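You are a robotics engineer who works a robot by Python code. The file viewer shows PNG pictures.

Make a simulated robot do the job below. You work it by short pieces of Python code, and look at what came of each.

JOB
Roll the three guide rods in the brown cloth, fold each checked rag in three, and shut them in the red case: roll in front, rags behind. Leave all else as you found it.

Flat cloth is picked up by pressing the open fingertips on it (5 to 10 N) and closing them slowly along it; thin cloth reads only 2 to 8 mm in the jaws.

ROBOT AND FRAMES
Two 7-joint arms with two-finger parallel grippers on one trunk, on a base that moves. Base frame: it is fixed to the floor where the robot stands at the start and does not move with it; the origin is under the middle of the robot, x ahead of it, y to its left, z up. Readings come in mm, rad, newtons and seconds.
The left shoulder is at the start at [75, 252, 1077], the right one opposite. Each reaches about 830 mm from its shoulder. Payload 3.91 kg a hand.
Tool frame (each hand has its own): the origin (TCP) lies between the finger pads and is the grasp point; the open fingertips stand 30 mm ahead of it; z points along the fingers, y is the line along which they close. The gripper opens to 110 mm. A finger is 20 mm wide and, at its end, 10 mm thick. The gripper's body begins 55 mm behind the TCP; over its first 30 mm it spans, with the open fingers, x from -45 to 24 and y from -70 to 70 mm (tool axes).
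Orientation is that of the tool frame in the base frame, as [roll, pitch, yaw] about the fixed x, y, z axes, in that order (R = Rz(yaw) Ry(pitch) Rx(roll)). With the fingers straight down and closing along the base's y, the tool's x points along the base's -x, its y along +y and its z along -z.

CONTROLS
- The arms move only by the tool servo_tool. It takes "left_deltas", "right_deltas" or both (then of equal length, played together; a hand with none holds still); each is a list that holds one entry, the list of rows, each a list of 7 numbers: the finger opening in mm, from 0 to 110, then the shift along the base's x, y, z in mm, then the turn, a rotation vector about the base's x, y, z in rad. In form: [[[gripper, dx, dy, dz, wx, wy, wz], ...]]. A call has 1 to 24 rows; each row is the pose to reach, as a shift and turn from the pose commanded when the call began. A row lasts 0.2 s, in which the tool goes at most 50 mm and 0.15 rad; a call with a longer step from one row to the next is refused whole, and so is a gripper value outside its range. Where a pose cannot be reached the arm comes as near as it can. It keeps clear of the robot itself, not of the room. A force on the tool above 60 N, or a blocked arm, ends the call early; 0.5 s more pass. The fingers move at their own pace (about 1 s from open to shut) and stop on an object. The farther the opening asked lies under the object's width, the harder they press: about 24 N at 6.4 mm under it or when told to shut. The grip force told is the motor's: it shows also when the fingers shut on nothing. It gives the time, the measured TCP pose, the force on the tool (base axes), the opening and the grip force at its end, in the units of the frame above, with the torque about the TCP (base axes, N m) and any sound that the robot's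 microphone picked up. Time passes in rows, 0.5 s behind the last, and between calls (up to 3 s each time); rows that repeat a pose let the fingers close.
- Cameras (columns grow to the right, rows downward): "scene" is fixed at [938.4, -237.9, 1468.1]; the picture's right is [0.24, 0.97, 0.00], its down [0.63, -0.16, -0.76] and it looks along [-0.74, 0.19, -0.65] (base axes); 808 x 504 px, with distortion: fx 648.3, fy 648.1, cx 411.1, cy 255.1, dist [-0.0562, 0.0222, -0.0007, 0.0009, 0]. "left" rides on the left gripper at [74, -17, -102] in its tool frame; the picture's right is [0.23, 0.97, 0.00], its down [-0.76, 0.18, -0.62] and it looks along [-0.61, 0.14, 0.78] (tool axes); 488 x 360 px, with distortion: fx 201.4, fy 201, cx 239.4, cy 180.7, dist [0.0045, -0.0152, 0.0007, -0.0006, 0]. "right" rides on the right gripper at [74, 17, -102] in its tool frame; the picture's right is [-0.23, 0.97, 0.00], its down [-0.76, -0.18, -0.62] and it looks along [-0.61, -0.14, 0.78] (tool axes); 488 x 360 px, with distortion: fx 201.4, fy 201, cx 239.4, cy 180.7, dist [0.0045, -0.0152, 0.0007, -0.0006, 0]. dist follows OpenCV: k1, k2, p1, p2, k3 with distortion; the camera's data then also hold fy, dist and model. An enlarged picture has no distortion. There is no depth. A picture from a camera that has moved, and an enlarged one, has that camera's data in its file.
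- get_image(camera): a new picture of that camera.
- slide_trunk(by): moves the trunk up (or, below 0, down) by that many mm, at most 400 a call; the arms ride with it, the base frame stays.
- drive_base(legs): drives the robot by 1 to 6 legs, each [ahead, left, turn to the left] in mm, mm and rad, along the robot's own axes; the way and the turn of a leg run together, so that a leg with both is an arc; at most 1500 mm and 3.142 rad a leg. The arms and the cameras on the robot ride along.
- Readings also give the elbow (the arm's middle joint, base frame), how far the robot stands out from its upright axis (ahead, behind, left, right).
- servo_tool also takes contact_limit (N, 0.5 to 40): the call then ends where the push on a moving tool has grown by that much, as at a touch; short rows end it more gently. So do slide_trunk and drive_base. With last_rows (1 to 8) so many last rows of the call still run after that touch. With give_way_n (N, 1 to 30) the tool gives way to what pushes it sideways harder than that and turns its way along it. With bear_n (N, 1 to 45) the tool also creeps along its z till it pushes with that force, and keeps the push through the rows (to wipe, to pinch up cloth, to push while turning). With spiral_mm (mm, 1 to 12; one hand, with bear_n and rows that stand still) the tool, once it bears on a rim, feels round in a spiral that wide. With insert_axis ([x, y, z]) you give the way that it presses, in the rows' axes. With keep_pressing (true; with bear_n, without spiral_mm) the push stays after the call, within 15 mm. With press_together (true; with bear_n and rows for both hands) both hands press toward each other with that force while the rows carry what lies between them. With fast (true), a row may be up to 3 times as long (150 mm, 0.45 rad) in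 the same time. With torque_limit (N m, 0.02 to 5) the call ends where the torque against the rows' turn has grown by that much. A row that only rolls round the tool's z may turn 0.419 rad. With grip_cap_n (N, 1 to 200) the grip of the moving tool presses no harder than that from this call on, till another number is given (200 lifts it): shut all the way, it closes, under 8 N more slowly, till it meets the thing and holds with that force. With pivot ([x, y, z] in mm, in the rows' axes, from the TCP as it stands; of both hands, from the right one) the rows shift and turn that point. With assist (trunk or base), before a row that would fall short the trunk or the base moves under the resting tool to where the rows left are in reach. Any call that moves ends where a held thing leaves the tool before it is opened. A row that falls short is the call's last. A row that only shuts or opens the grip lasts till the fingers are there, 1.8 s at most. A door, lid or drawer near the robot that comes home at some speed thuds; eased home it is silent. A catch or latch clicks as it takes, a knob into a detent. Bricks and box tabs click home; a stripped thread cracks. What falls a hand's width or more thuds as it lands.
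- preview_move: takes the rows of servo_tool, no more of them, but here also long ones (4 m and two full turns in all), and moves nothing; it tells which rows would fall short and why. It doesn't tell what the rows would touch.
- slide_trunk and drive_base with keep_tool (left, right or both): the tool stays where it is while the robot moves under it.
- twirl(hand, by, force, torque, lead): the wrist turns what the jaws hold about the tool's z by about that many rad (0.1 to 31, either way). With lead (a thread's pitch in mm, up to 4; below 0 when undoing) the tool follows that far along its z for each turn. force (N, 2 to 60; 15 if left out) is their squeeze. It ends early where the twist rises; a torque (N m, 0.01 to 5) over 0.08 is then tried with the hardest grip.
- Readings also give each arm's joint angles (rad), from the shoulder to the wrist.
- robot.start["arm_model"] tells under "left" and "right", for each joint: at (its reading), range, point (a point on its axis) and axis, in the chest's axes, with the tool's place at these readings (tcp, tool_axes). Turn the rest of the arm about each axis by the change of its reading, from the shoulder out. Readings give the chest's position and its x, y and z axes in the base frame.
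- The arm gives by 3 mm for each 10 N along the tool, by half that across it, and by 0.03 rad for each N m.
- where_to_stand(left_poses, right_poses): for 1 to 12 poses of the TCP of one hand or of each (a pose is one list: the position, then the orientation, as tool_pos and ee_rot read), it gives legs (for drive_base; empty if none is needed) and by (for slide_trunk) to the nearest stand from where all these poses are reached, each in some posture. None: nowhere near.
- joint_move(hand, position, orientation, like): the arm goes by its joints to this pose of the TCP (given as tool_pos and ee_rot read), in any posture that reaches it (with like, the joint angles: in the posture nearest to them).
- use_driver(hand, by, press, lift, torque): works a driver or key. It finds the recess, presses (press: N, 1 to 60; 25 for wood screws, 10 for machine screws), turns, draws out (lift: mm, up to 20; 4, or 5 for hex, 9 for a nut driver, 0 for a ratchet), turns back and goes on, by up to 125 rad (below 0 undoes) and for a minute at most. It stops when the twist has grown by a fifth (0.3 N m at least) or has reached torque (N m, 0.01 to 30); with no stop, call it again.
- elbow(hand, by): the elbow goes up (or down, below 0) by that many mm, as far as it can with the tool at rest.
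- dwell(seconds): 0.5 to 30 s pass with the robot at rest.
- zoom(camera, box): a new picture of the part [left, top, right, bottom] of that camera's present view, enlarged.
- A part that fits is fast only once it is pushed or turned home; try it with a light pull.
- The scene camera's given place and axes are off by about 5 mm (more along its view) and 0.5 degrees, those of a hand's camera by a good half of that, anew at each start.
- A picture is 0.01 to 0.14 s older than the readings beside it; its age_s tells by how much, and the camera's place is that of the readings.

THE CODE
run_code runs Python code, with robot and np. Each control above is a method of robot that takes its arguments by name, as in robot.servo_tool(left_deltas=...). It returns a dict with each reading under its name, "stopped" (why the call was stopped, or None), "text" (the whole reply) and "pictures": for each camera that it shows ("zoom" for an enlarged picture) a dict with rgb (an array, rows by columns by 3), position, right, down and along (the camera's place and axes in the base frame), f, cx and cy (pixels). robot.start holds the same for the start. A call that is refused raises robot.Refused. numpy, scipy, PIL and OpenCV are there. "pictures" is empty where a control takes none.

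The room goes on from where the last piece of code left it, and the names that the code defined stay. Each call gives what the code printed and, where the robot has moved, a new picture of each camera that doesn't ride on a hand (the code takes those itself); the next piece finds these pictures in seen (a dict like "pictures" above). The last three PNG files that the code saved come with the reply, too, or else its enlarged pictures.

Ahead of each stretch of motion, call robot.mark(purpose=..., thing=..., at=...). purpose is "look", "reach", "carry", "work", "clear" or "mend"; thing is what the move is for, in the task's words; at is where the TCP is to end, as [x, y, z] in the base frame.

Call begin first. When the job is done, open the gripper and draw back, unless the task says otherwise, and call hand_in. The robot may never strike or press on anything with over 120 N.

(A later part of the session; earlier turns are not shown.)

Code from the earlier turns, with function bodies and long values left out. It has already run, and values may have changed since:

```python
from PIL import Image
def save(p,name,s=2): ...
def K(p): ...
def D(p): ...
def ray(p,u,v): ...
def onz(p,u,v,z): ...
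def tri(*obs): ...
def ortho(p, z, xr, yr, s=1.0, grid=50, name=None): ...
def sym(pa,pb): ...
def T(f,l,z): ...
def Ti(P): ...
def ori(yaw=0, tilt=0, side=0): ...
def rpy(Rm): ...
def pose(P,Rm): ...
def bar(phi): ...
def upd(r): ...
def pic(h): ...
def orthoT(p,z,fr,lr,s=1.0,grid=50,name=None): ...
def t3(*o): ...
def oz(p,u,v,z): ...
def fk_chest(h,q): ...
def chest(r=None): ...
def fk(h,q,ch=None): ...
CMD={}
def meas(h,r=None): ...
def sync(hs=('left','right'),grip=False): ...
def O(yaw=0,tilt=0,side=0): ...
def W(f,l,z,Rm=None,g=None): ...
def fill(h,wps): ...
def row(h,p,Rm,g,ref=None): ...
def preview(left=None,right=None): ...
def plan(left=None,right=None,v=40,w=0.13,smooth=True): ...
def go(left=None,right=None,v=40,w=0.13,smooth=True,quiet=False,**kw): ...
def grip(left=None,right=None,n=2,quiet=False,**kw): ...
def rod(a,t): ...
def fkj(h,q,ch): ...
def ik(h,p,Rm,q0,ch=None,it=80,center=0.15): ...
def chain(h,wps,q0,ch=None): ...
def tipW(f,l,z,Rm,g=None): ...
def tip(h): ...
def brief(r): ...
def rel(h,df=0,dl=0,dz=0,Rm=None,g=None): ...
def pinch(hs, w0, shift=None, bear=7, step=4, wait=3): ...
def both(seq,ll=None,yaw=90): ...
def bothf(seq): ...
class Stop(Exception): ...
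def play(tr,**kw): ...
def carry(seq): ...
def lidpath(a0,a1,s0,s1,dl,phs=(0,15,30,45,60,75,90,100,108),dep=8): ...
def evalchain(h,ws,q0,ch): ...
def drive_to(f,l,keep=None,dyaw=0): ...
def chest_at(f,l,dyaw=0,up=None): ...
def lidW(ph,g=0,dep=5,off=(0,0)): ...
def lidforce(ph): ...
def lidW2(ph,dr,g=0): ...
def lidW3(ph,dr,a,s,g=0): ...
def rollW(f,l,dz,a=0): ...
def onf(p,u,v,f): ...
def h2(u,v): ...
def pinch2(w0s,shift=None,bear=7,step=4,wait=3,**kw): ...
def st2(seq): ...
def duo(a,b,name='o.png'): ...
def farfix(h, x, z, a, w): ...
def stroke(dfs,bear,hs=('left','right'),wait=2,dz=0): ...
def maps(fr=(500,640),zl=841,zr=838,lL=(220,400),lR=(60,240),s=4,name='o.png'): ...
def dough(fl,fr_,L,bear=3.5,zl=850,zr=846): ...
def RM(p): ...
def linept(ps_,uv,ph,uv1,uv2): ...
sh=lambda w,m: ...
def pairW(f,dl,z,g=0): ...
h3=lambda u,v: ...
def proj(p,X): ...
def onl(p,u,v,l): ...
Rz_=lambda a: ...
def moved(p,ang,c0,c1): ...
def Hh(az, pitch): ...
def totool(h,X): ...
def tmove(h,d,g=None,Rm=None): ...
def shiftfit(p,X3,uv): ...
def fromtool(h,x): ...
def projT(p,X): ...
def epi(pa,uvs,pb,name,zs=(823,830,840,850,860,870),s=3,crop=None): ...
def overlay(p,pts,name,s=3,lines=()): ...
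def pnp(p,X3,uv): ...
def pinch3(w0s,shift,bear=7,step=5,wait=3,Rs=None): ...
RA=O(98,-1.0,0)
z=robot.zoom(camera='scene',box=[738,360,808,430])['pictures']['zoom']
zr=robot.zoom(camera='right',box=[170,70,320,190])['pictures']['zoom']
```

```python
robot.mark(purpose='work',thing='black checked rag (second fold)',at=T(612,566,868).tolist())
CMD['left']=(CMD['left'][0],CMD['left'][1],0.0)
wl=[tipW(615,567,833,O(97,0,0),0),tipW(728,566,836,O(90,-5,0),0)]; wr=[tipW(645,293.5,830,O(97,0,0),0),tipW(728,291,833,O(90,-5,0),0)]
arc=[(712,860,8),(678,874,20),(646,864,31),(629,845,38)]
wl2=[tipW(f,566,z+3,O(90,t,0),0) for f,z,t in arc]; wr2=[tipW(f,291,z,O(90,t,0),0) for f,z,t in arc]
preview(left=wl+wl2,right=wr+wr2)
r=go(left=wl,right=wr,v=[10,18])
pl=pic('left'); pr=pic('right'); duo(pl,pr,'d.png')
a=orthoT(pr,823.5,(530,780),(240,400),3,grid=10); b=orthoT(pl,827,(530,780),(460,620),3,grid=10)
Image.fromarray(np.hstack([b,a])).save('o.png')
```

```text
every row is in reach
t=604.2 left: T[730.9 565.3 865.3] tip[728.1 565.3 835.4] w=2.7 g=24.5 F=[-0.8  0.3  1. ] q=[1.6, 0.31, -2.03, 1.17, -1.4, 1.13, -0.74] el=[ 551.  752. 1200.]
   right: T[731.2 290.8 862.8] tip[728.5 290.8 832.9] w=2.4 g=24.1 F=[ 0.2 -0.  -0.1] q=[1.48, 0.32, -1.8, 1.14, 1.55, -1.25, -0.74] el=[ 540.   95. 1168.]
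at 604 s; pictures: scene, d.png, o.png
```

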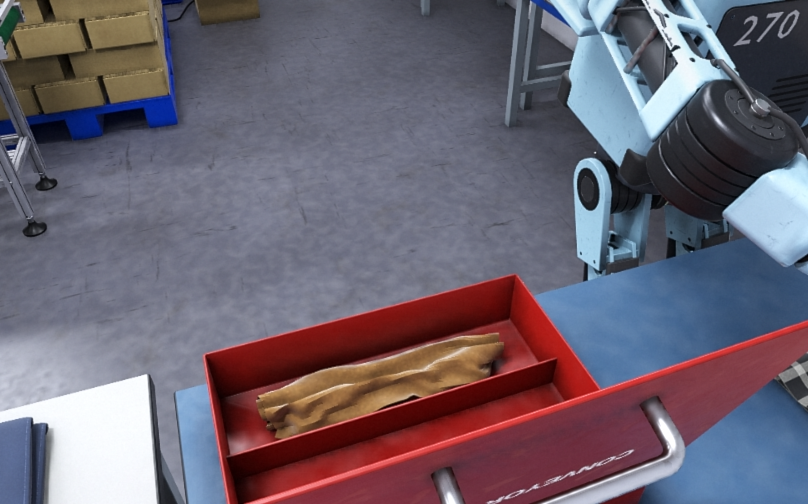

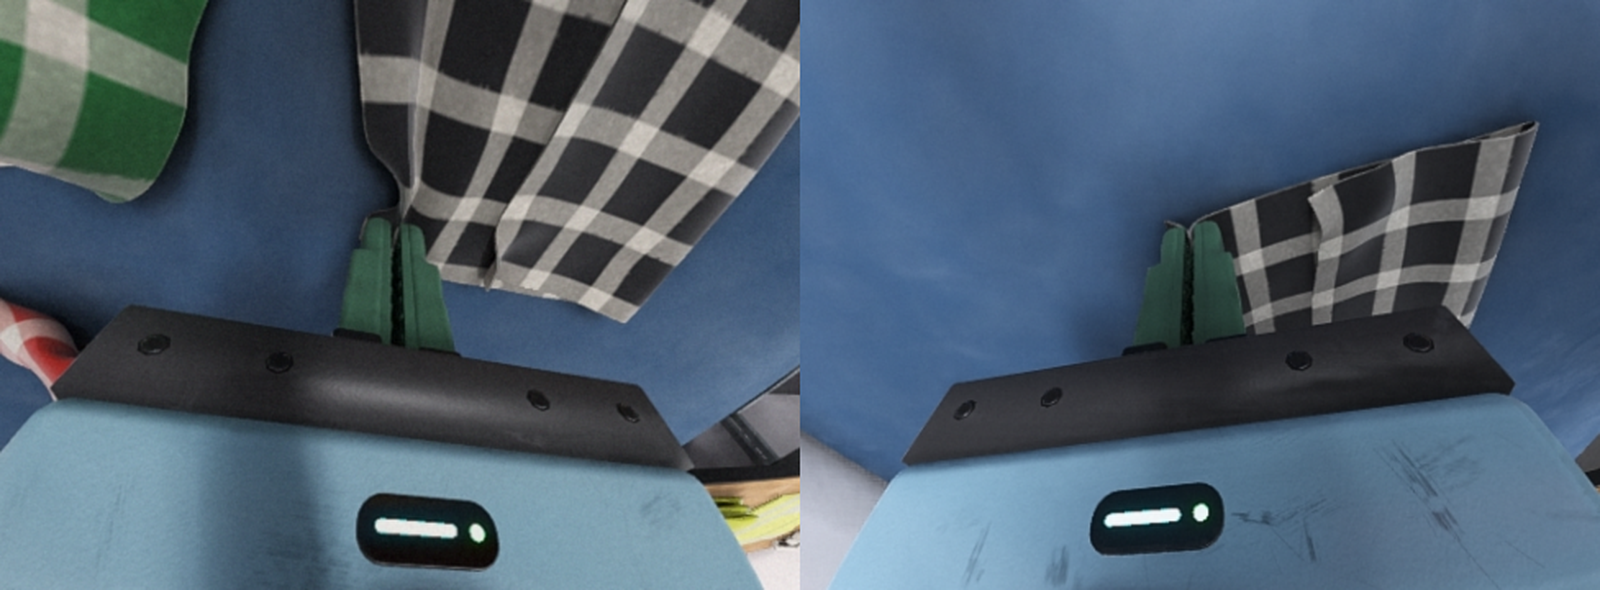

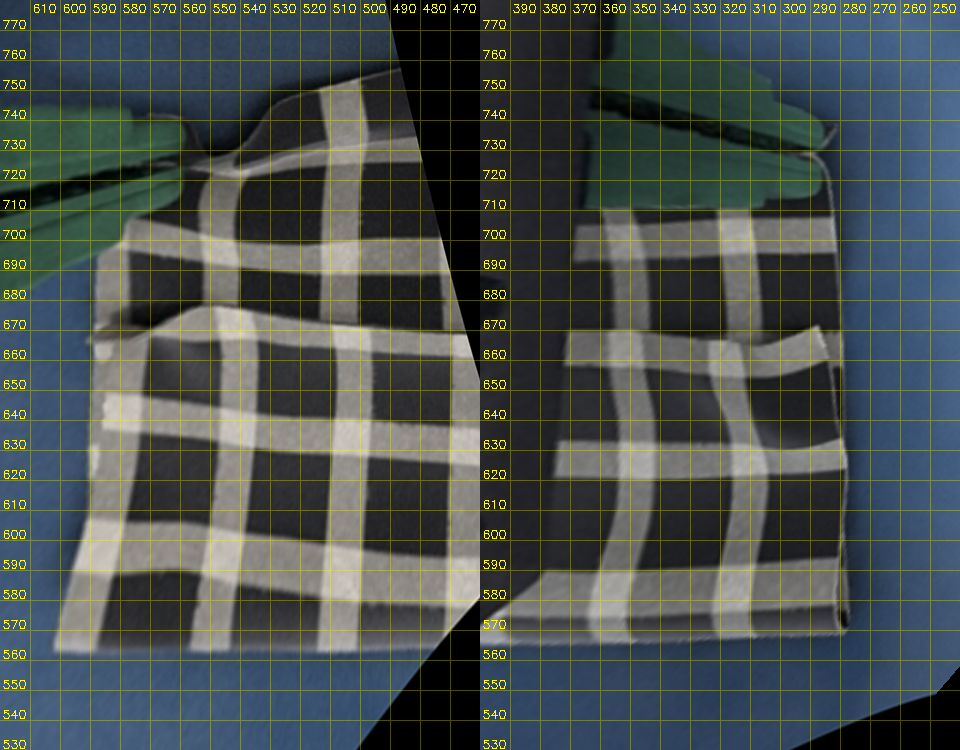

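```python
r=go(left=wl2,right=wr2,v=10,w=0.08)
pl=pic('left'); pr=pic('right'); duo(pl,pr,'d.png')
zr=robot.zoom(camera='right',box=[150,50,350,200])['pictures']['zoom']; save(zr,'zr.png',2)
a=orthoT(pr,823.5,(500,750),(240,400),3,grid=10); b=orthoT(pl,827,(500,750),(460,620),3,grid=10)
Image.fromarray(np.hstack([b,a])).save('o.png')
```

```text
t=607.8 left: T[610.9 566.8 871.5] tip[629.1 566.8 847.7] w=2.7 g=24.3 F=[-0.5  0.2  1.3] q=[1.6, 0.52, -2.25, 2.11, -2.78, 1.27, 0.5] el=[ 527.  820. 1195.]
   right: T[611.3 290.8 868.3] tip[629.7 290.9 844.5] w=2.4 g=24.0 F=[ 0.4 -0.   0.2] q=[1.45, 0.57, -2.08, 2.09, 0.32, -1.31, 0.36] el=[ 505.   15. 1159.]
at 608 s; pictures: scene, d.png, zr.png, o.png
```

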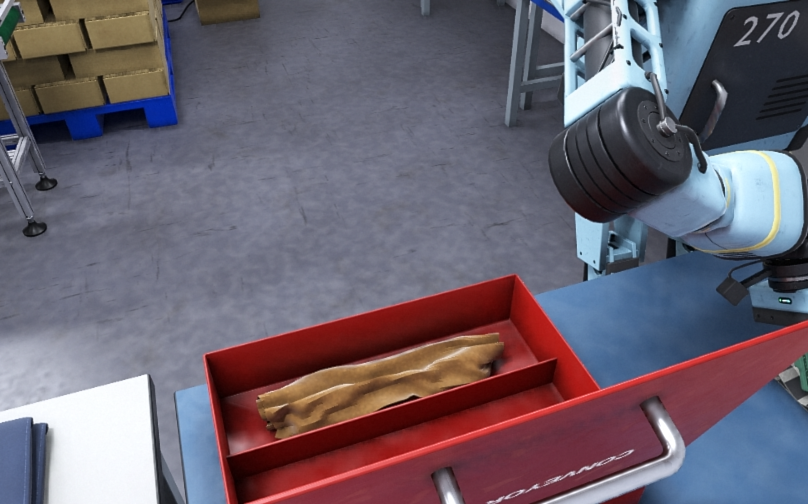

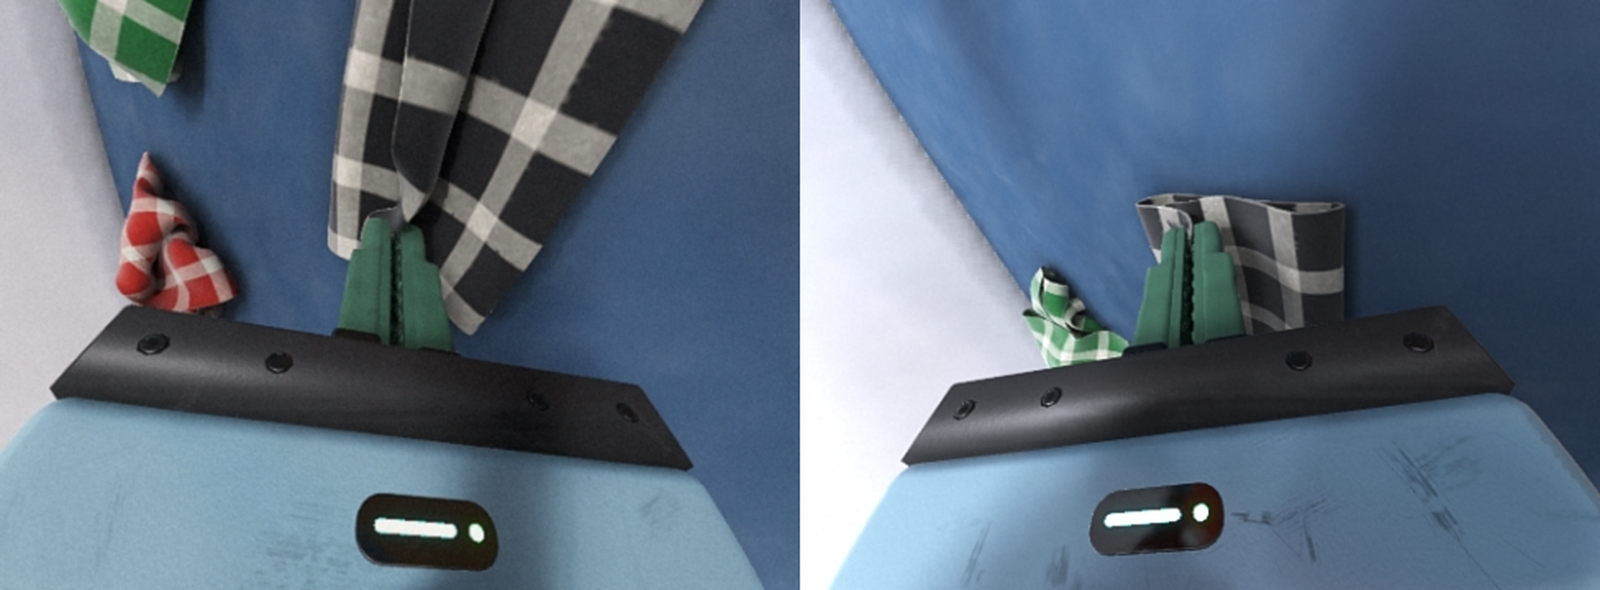

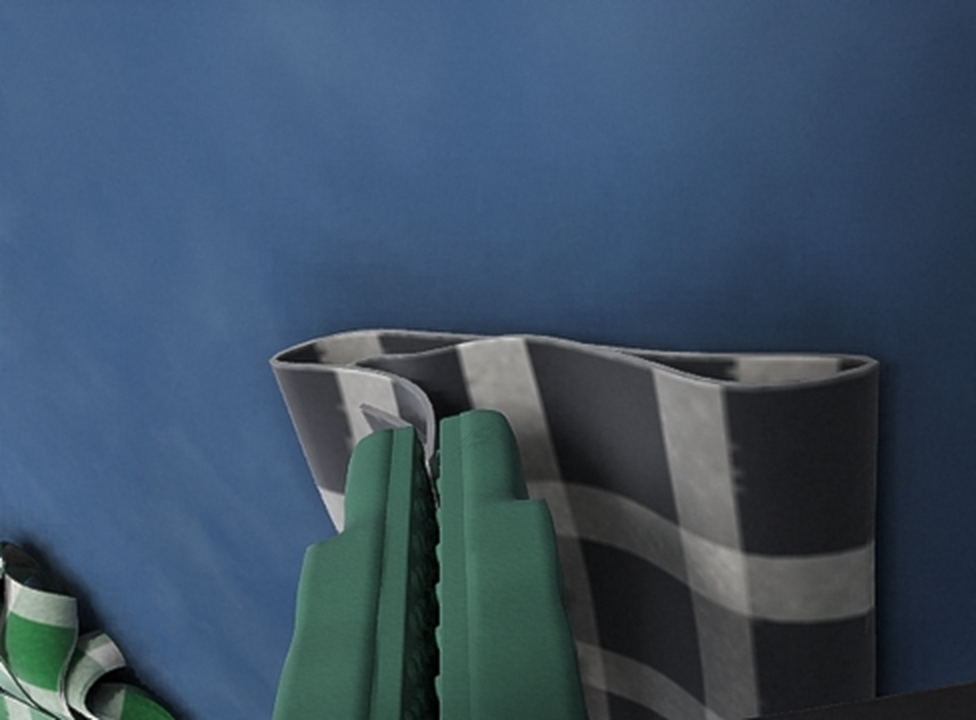

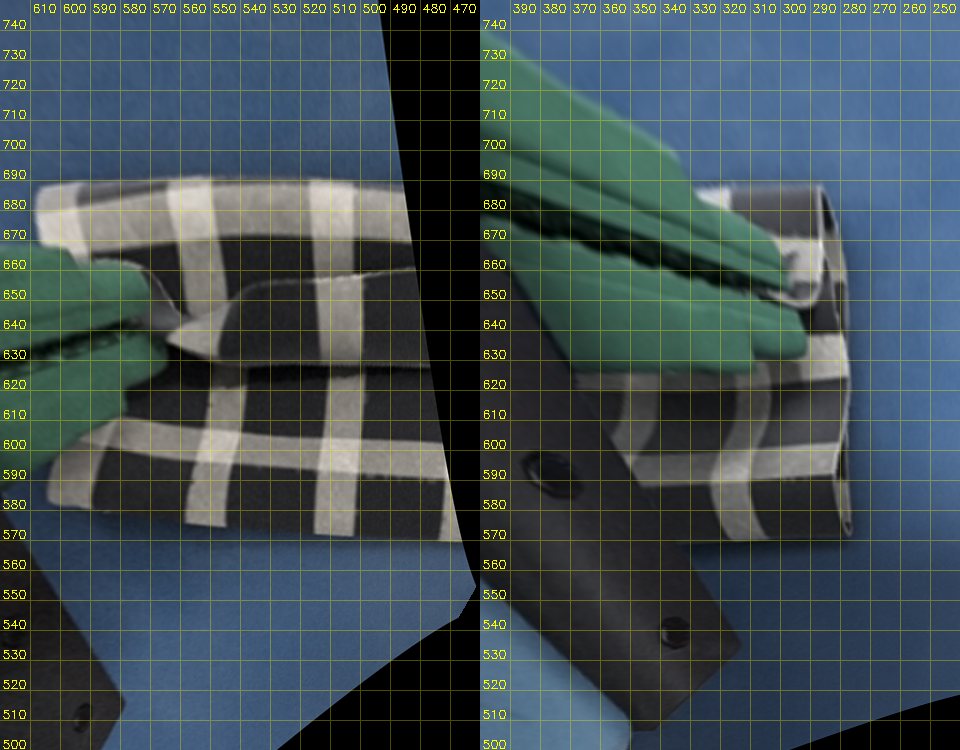

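```python
robot.mark(purpose='clear',thing='black checked rag',at=T(580,566,920).tolist())
R38=O(90,38,0)
r=play({'left':[tipW(624,566.5,850,R38,14),tipW(620,566.5,854,R38,26)],'right':[tipW(625,291,847,R38,14),tipW(621,291,851,R38,26)]})
r=go(left=[tipW(605,566,872,R38,26),tipW(605,560,900,O(90,15,0),26)],right=[tipW(605,291,869,R38,26),tipW(605,295,897,O(90,15,0),26)],v=[10,16])
pl=pic('left'); pr=pic('right'); duo(pl,pr,'d.png')
a=orthoT(pr,830,(530,730),(240,460),3,grid=10); b=orthoT(pl,833,(530,730),(460,620),3,grid=10)
Image.fromarray(np.hstack([b,a])).save('o.png')
```

```text
t=610.5 left: T[597.6 560.3 928.5] tip[605.2 560.2 899.5] w=25.7 g=0.0 F=[-0.6  0.5  1.1] q=[1.8, 0.56, -2.14, 2.11, -2.08, 1.11, 0.15] el=[ 527.  831. 1261.]
   right: T[597.2 294.8 925.2] tip[604.9 294.7 896.2] w=25.4 g=0.1 F=[ 0.2 -0.  -0.2] q=[1.62, 0.61, -1.93, 2.09, 1.0, -1.26, 0.05] el=[ 511.    7. 1212.]
at 611 s; pictures: scene, d.png, o.png
```

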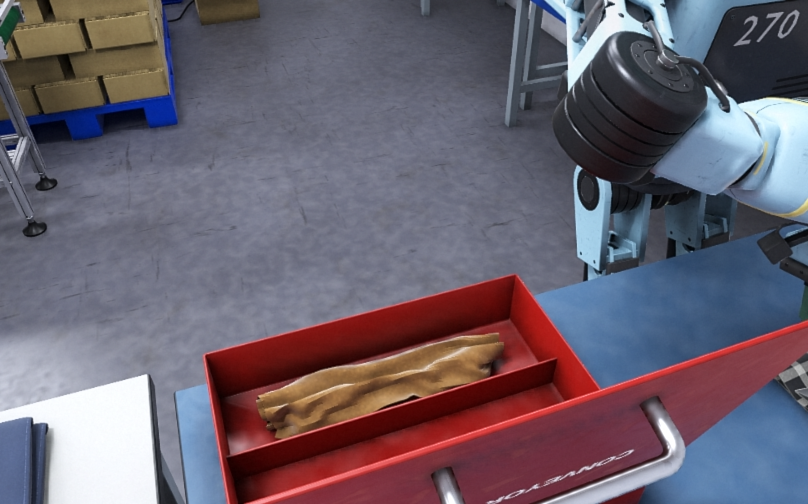

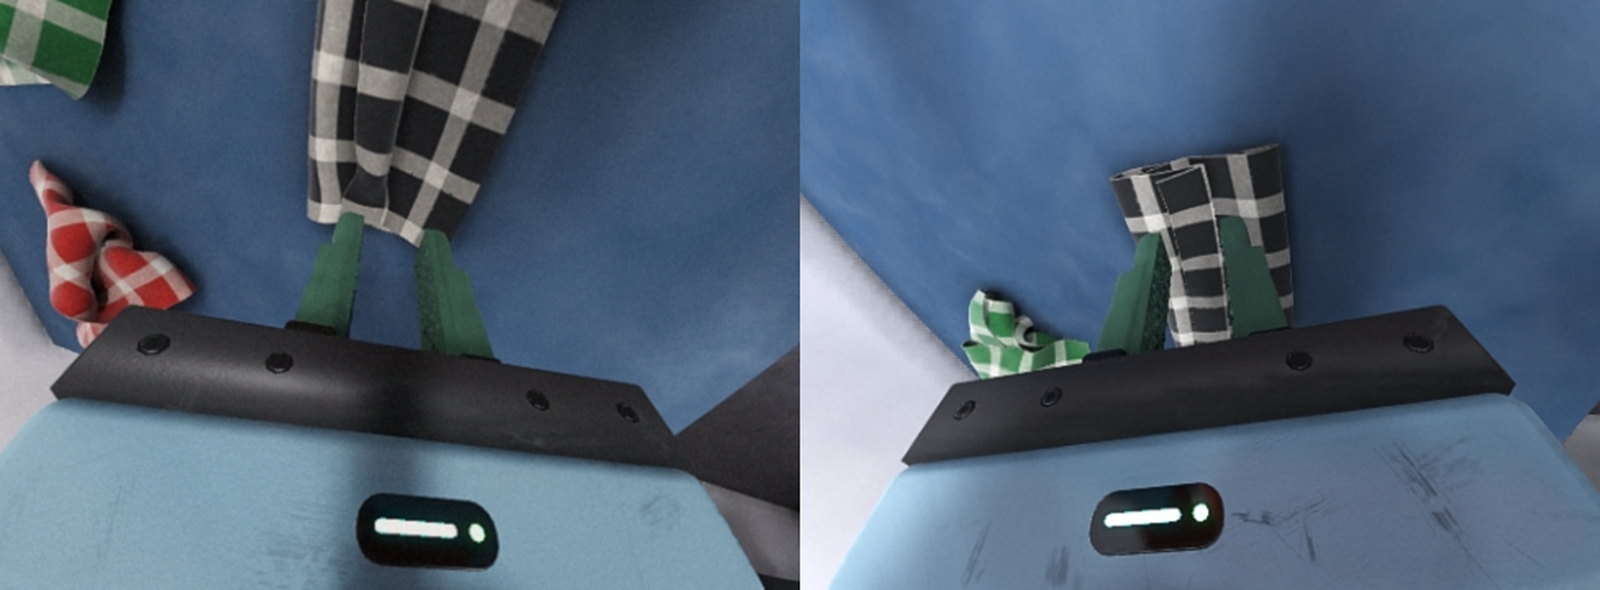

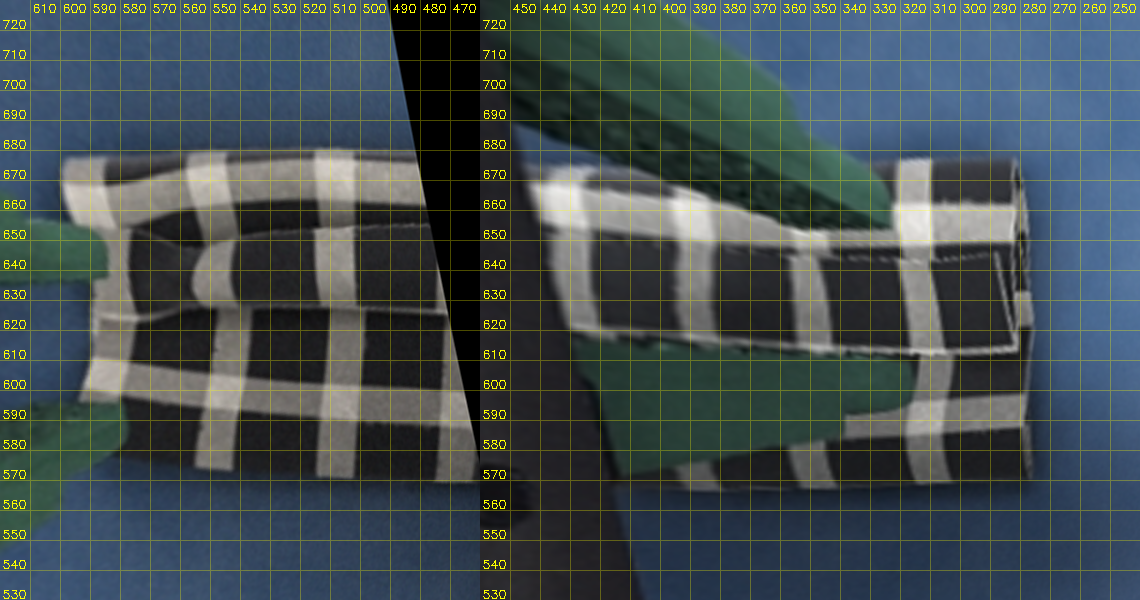

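```python
zrA=robot.zoom(camera='right',box=[180,70,305,165])['pictures']['zoom']; save(zrA,'zr.png',3)
zlA=robot.zoom(camera='left',box=[170,40,320,160])['pictures']['zoom']; save(zlA,'zl.png',3)
zsA=robot.zoom(camera='scene',box=[738,345,808,425])['pictures']['zoom']; save(zsA,'z.png',2)
```

```text
at 611 s; pictures: zr.png, zl.png, z.png
```

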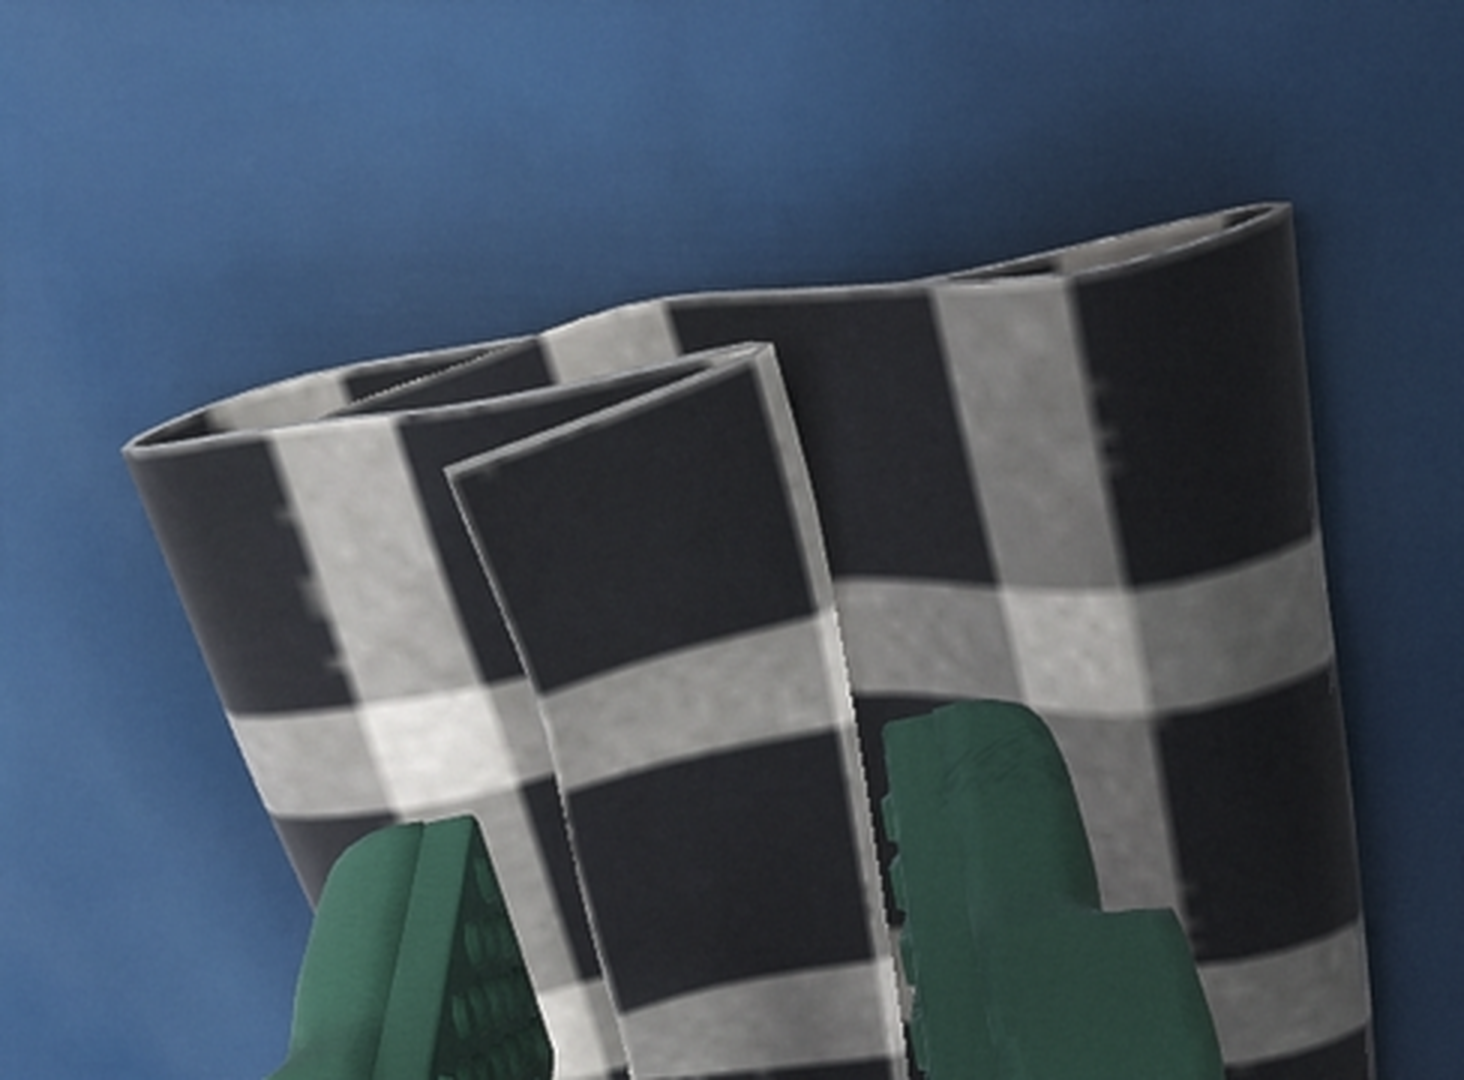

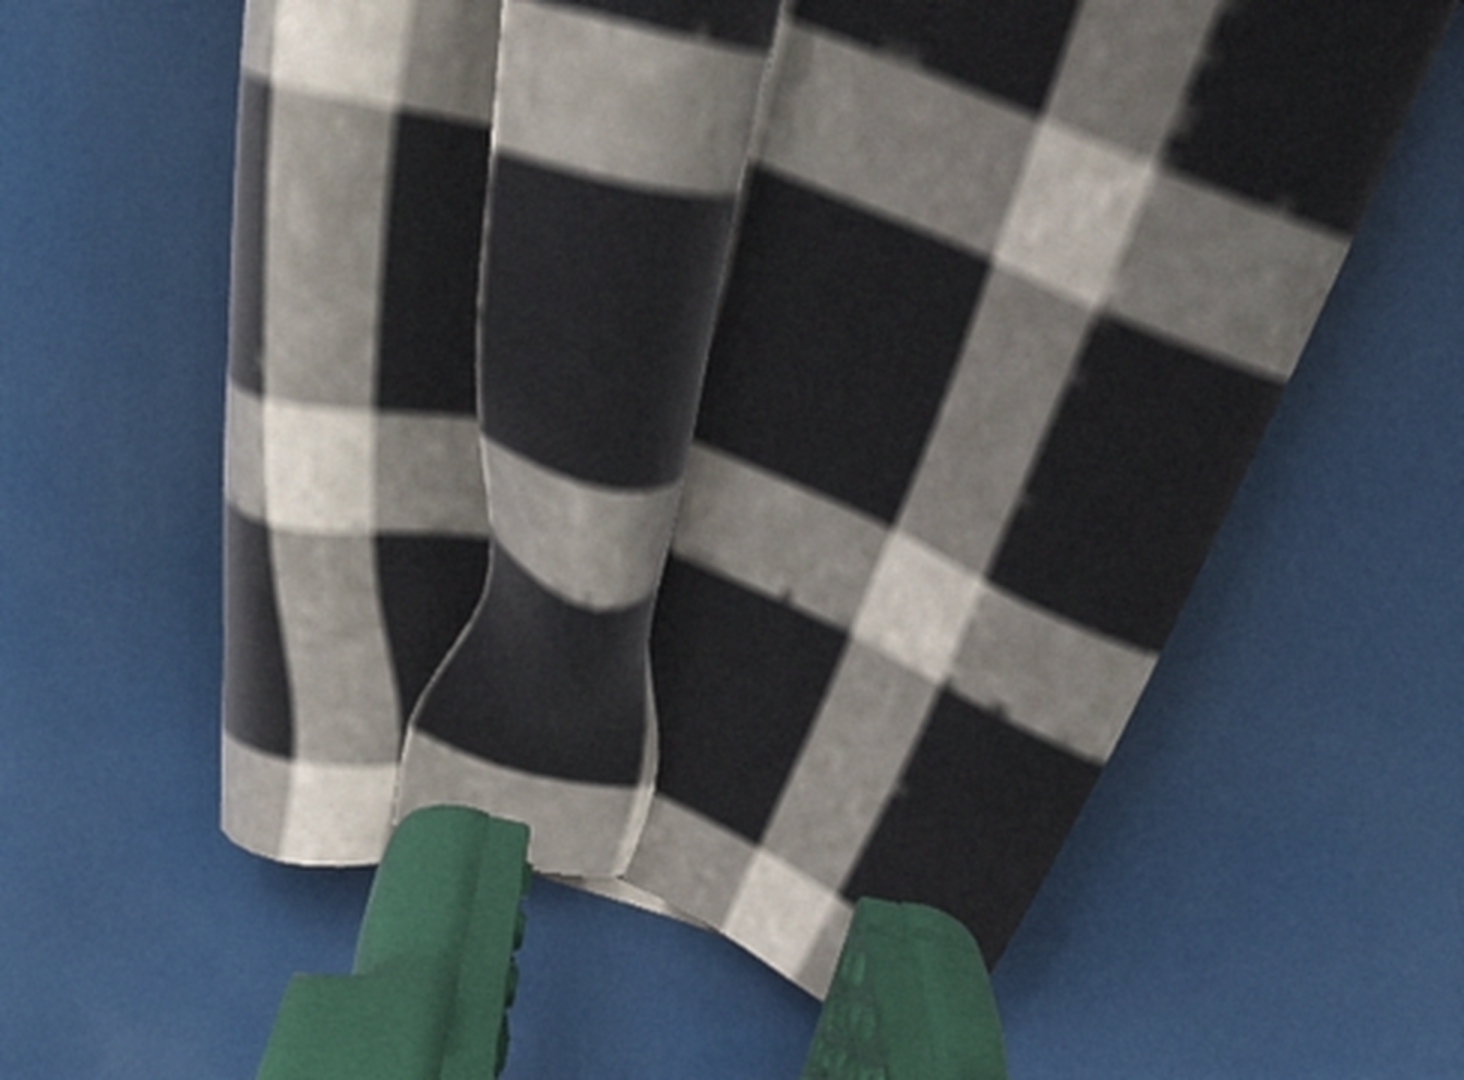

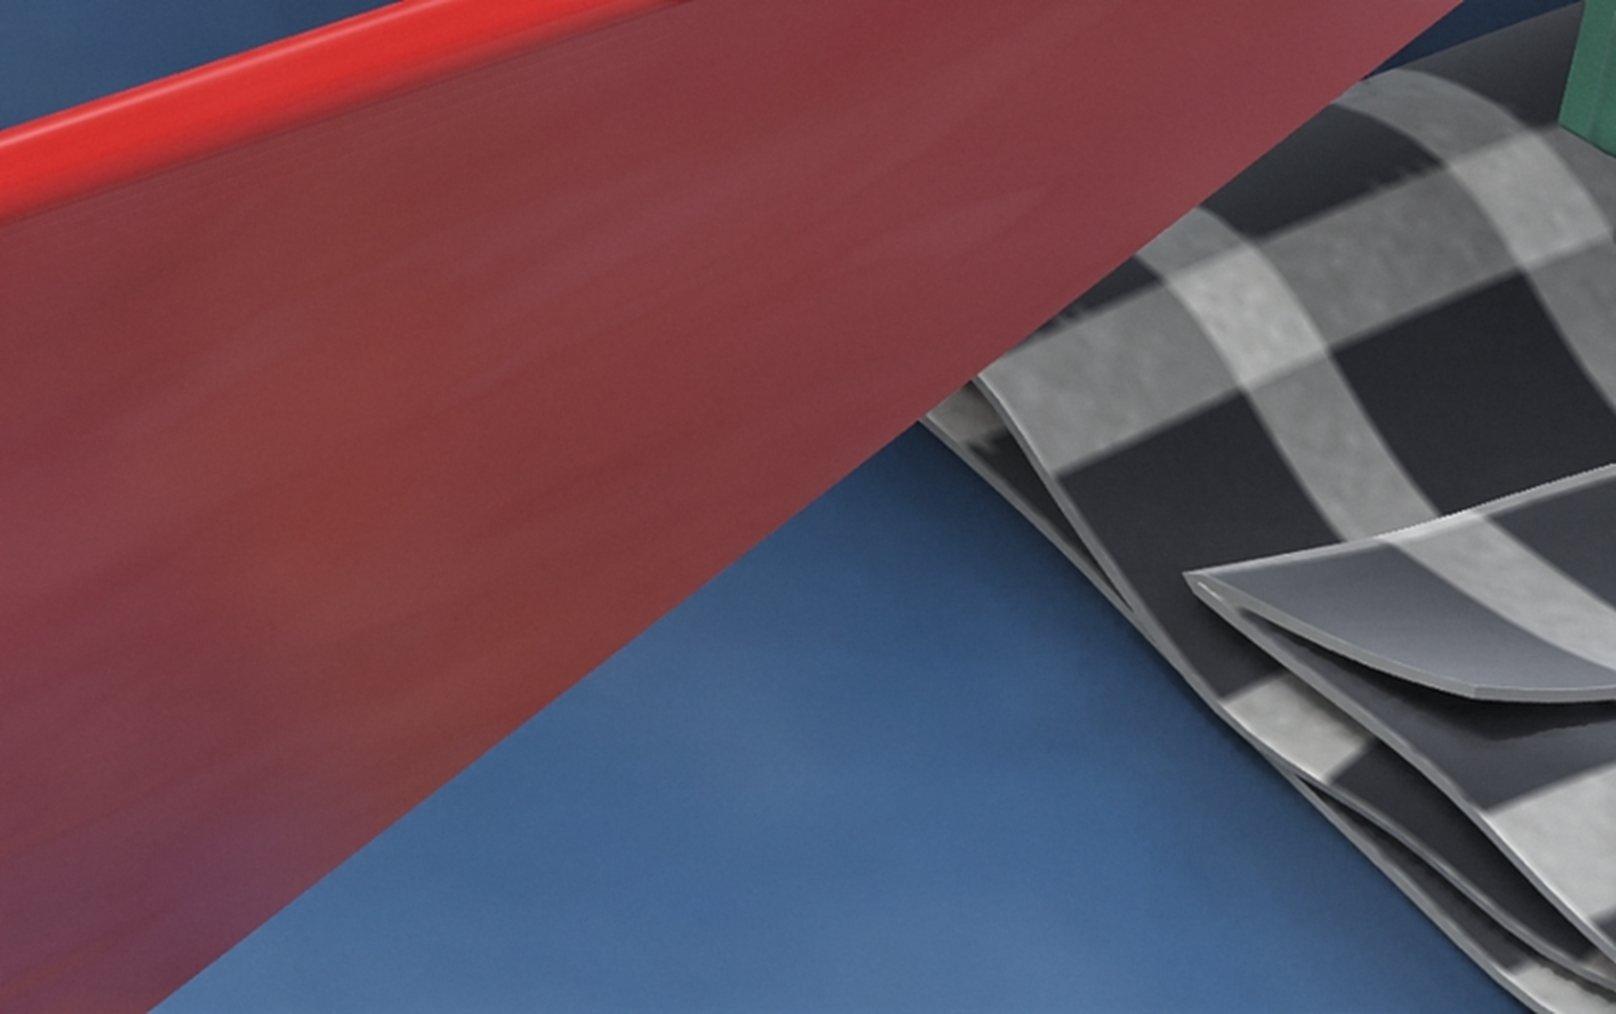

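```python
for nm,a,b in [('hemcorner',(447,470),(1478,697)),('hemapex',(772,343),(1185,573)),('flap2 stripe near',(397,420),(1488,815)),('flap1 stripe',(668,298),(1222,712)),('f1 s2',(935,285),(1057,478)),('hem stripe',(820,618),(1385,538))]:
    print(nm,t3((zrA,*h3(*a)),(zsA,*h2(*b))))
```

```text
hemcorner (array([638.6, 283.1, 842.9]), [0.6, 0.6])
hemapex (array([612. , 280.5, 830.4]), [0.8, 0.8])
flap2 stripe near (array([645.9, 281.2, 834.6]), [0.5, 0.5])
flap1 stripe (array([622.8, 277.8, 822.9]), [0.7, 0.7])
f1 s2 (array([597.8, 278.3, 829.2]), [0.6, 0.6])
hem stripe (array([613.6, 306.6, 826.5]), [1.1, 1.1])
at 611 s; pictures: none, as the robot has not moved
```

```python
robot.mark(purpose='mend',thing='doubled-back hem of the black rag',at=T(570,505,880).tolist())
def padW(f,l,z,Rm,w,side=+1):  # far (+1) or near (-1) pad's tip edge at (f,l,z)
    n=Rm[:,1]*np.sign(Ti(Rm[:,1])[0])*side
    return (T(f,l,z)-n*w/2-30*Rm[:,2],Rm,float(w))
RW=O(90,-15,0)
plA,prA=pl,pr
r=go(left=[padW(668,510,866,RW,50)],right=[padW(660,335,862,RW,50)],v=20)
zlB=robot.zoom(camera='left',box=[150,20,330,180])['pictures']['zoom']; save(zlB,'zl.png',3)
zrB=robot.zoom(camera='right',box=[150,20,330,180])['pictures']['zoom']; save(zrB,'zr.png',3)
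```

```text
t=612.0 left: T[652.3 510.3 900.7] tip[644.4 510.3 871.8] w=49.7 g=0.0 F=[-0.8  0.4  1.1] q=[1.64, 0.3, -1.97, 1.39, -1.32, 1.26, -0.56] el=[ 554.  748. 1214.]
   right: T[644.2 335.3 897.3] tip[636.4 335.4 868.3] w=50.5 g=0.1 F=[-0.1 -0.4 -0.4] q=[1.54, 0.35, -1.82, 1.43, 1.67, -1.36, -0.52] el=[ 542.   88. 1185.]
at 612 s; pictures: scene, zl.png, zr.png
```

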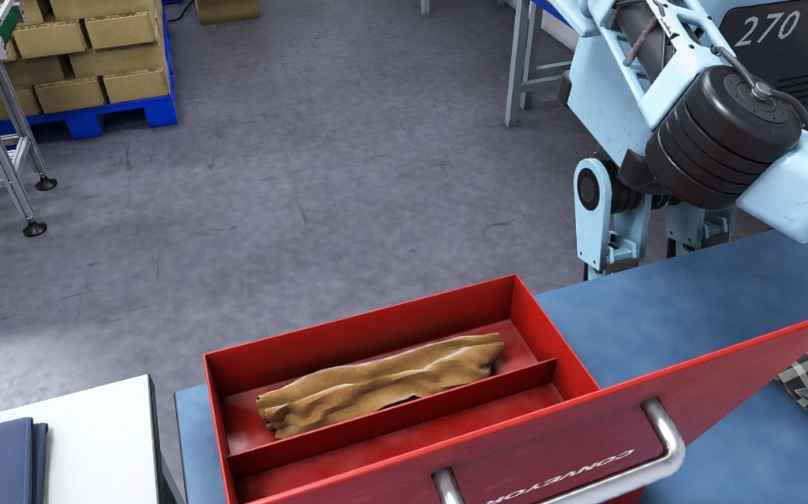

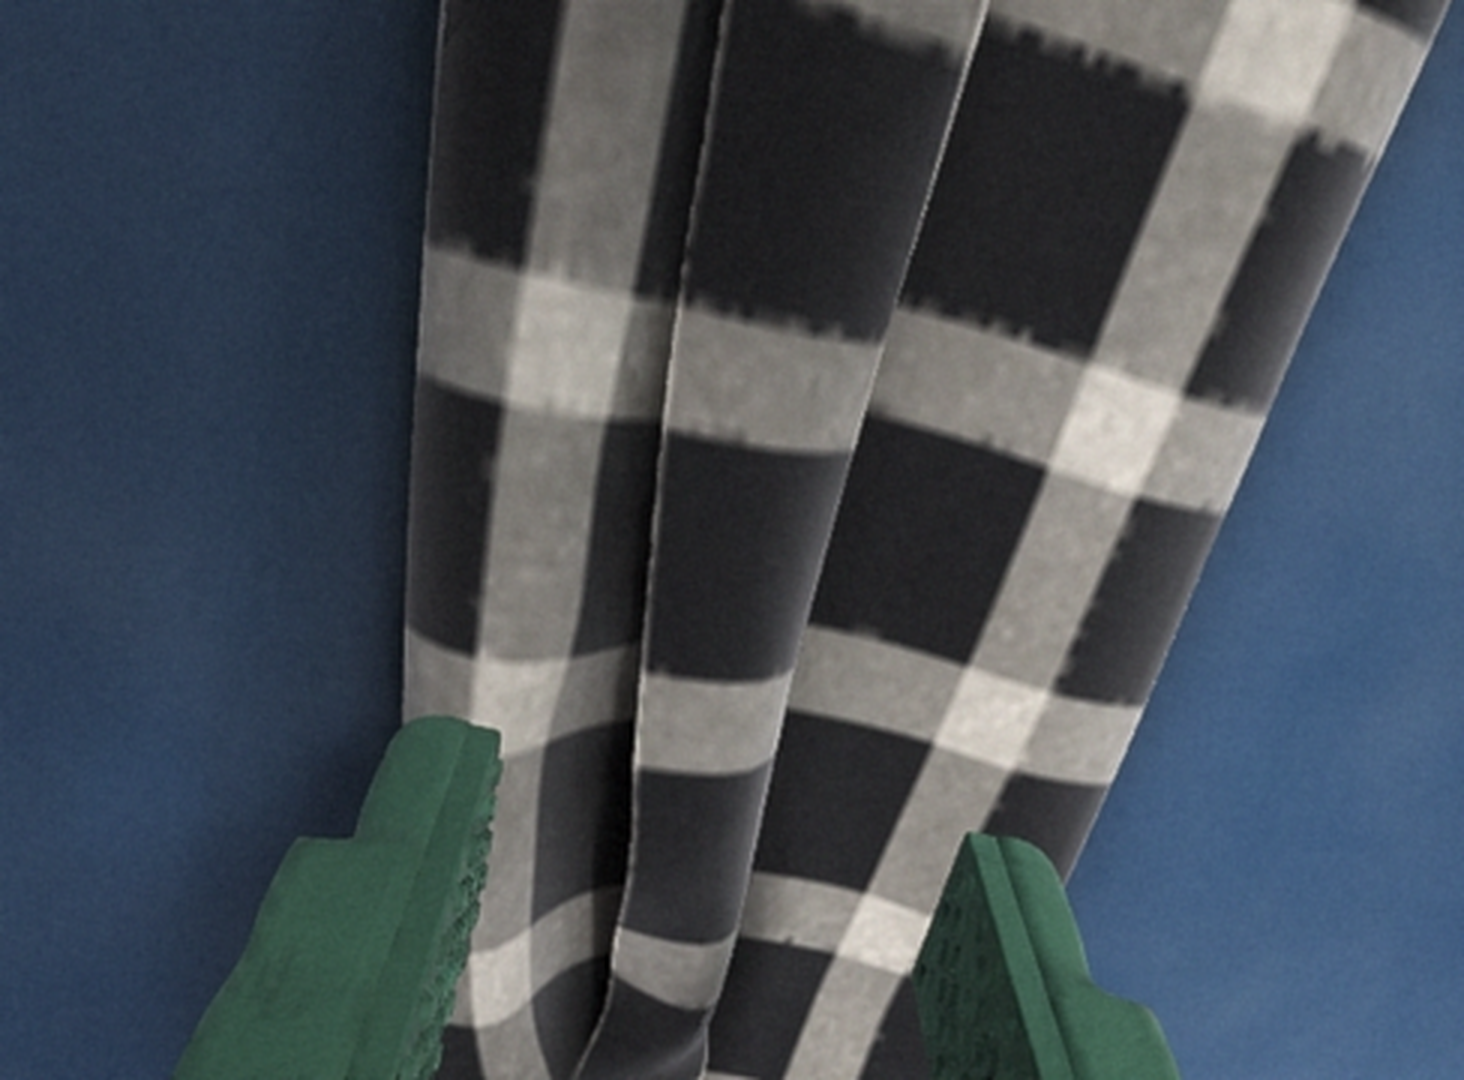

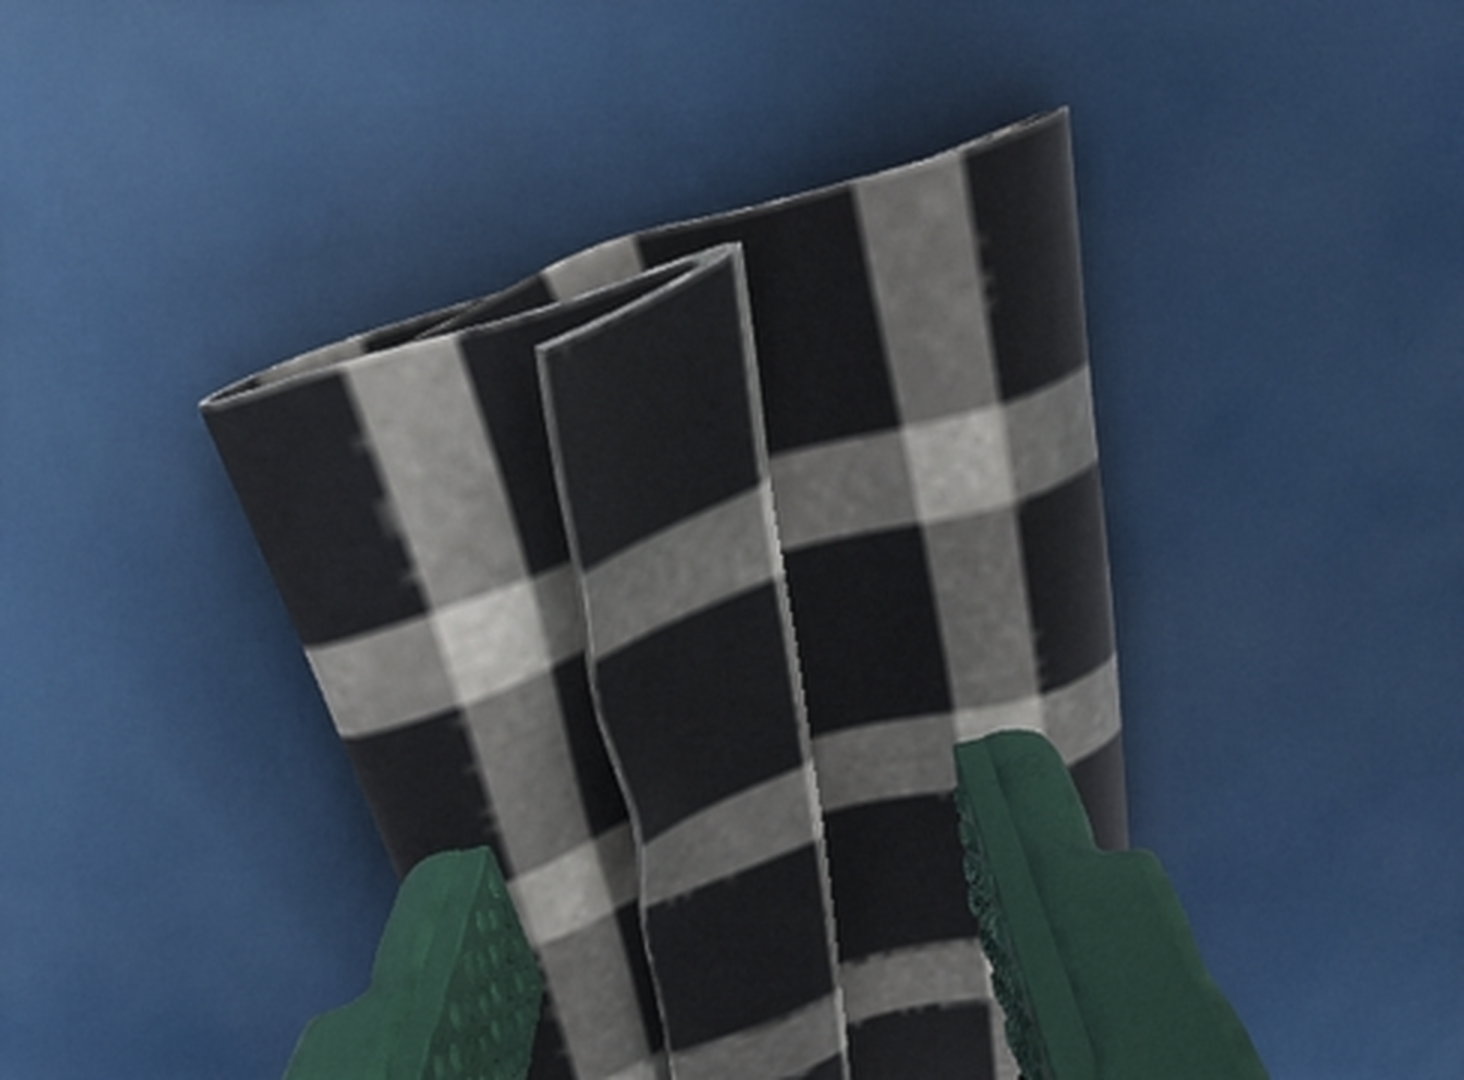

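```python
for nm,a,b in [('L edge',(497,153),(635,770)),('L apex',(738,197),(772,765)),('L flap2',(398,115),(545,745)),('L flap2 b',(272,83),(470,760)),('L edge2',(483,433),(618,928)),('L flap2 2',(378,410),(533,925)),('L flap1',(992,262),(935,745))]:
    print(nm,t3((zlA,*h3(*a)),(zlB,*h3(*b))))
for nm,a,b in [('R corner',(447,470),(538,348)),('R edge1',(540,697),(582,575)),('R edge1b',(568,792),(595,665)),('R edge2',(620,1015),(643,845)),('R flap2',(487,688),(527,580)),('R flap2b',(360,708),(428,613)),('R apex',(820,618),(762,487))]:
    print(nm,t3((zrA,*h3(*a)),(zrB,*h3(*b))))
```

```text
L edge (array([648.6, 513.7, 843.8]), [0.6, 0.6])
L apex (array([627. , 513.4, 837.2]), [0.7, 0.7])
L flap2 (array([659.9, 513.3, 840.2]), [0.9, 0.9])
L flap2 b (array([670.1, 513. , 846.5]), [0.8, 0.8])
L edge2 (array([646.3, 538.6, 842.7]), [0.6, 0.6])
L flap2 2 (array([658.1, 539.7, 841.5]), [0.8, 0.8])
L flap1 (array([601.4, 511.8, 832.3]), [0.7, 0.7])
R corner (array([638.6, 283.7, 843.9]), [0.4, 0.4])
R edge1 (array([640. , 309. , 835.6]), [0.5, 0.5])
R edge1b (array([641.3, 320.9, 832.6]), [0.5, 0.5])
R edge2 (array([642. , 346.1, 834.1]), [0.4, 0.4])
R flap2 (array([646.2, 308.6, 833.1]), [0.3, 0.3])
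R flap2b (array([658.7, 308.1, 835.7]), [0.2, 0.2])
R apex (array([614.2, 308.1, 826.7]), [0.4, 0.4])
at 612 s; pictures: none, as the robot has not moved
```

```python
PL=[(657,513,846),(655,513,839.5),(647,513,839),(641,513,844),(633,513,850),(621,513,852),(608,513,849),(597,513,843)]
PR=[(652,290,846),(650,289,837),(641,289,836.5),(634,289,842),(624,290,848),(611,292,850),(597,295,846),(586,298,839)]
r=go(left=[padW(*p,RW,50) for p in PL],right=[padW(*p,RW,50) for p in PR],v=[18,6,5,5,6,6,6,6])
pl=pic('left'); pr=pic('right'); duo(pl,pr,'d.png')
zsA=robot.zoom(camera='scene',box=[738,345,808,425])['pictures']['zoom']; save(zsA,'z.png',1)
```

```text
t=615.9 left: T[580.3 513.7 877.7] tip[572.4 513.7 848.8] w=49.7 g=0.1 F=[-0.7  0.4  1.2] q=[1.64, 0.36, -2.05, 1.67, -1.44, 1.14, -0.34] el=[ 548.  770. 1211.]
   right: T[569.9 298.1 873.4] tip[562.  298.2 844.5] w=50.5 g=0.2 F=[ 0.2  0.2 -0.5] q=[1.51, 0.52, -1.9, 1.75, 1.56, -1.27, -0.36] el=[ 519.   33. 1179.]
at 616 s; pictures: scene, d.png, z.png
```

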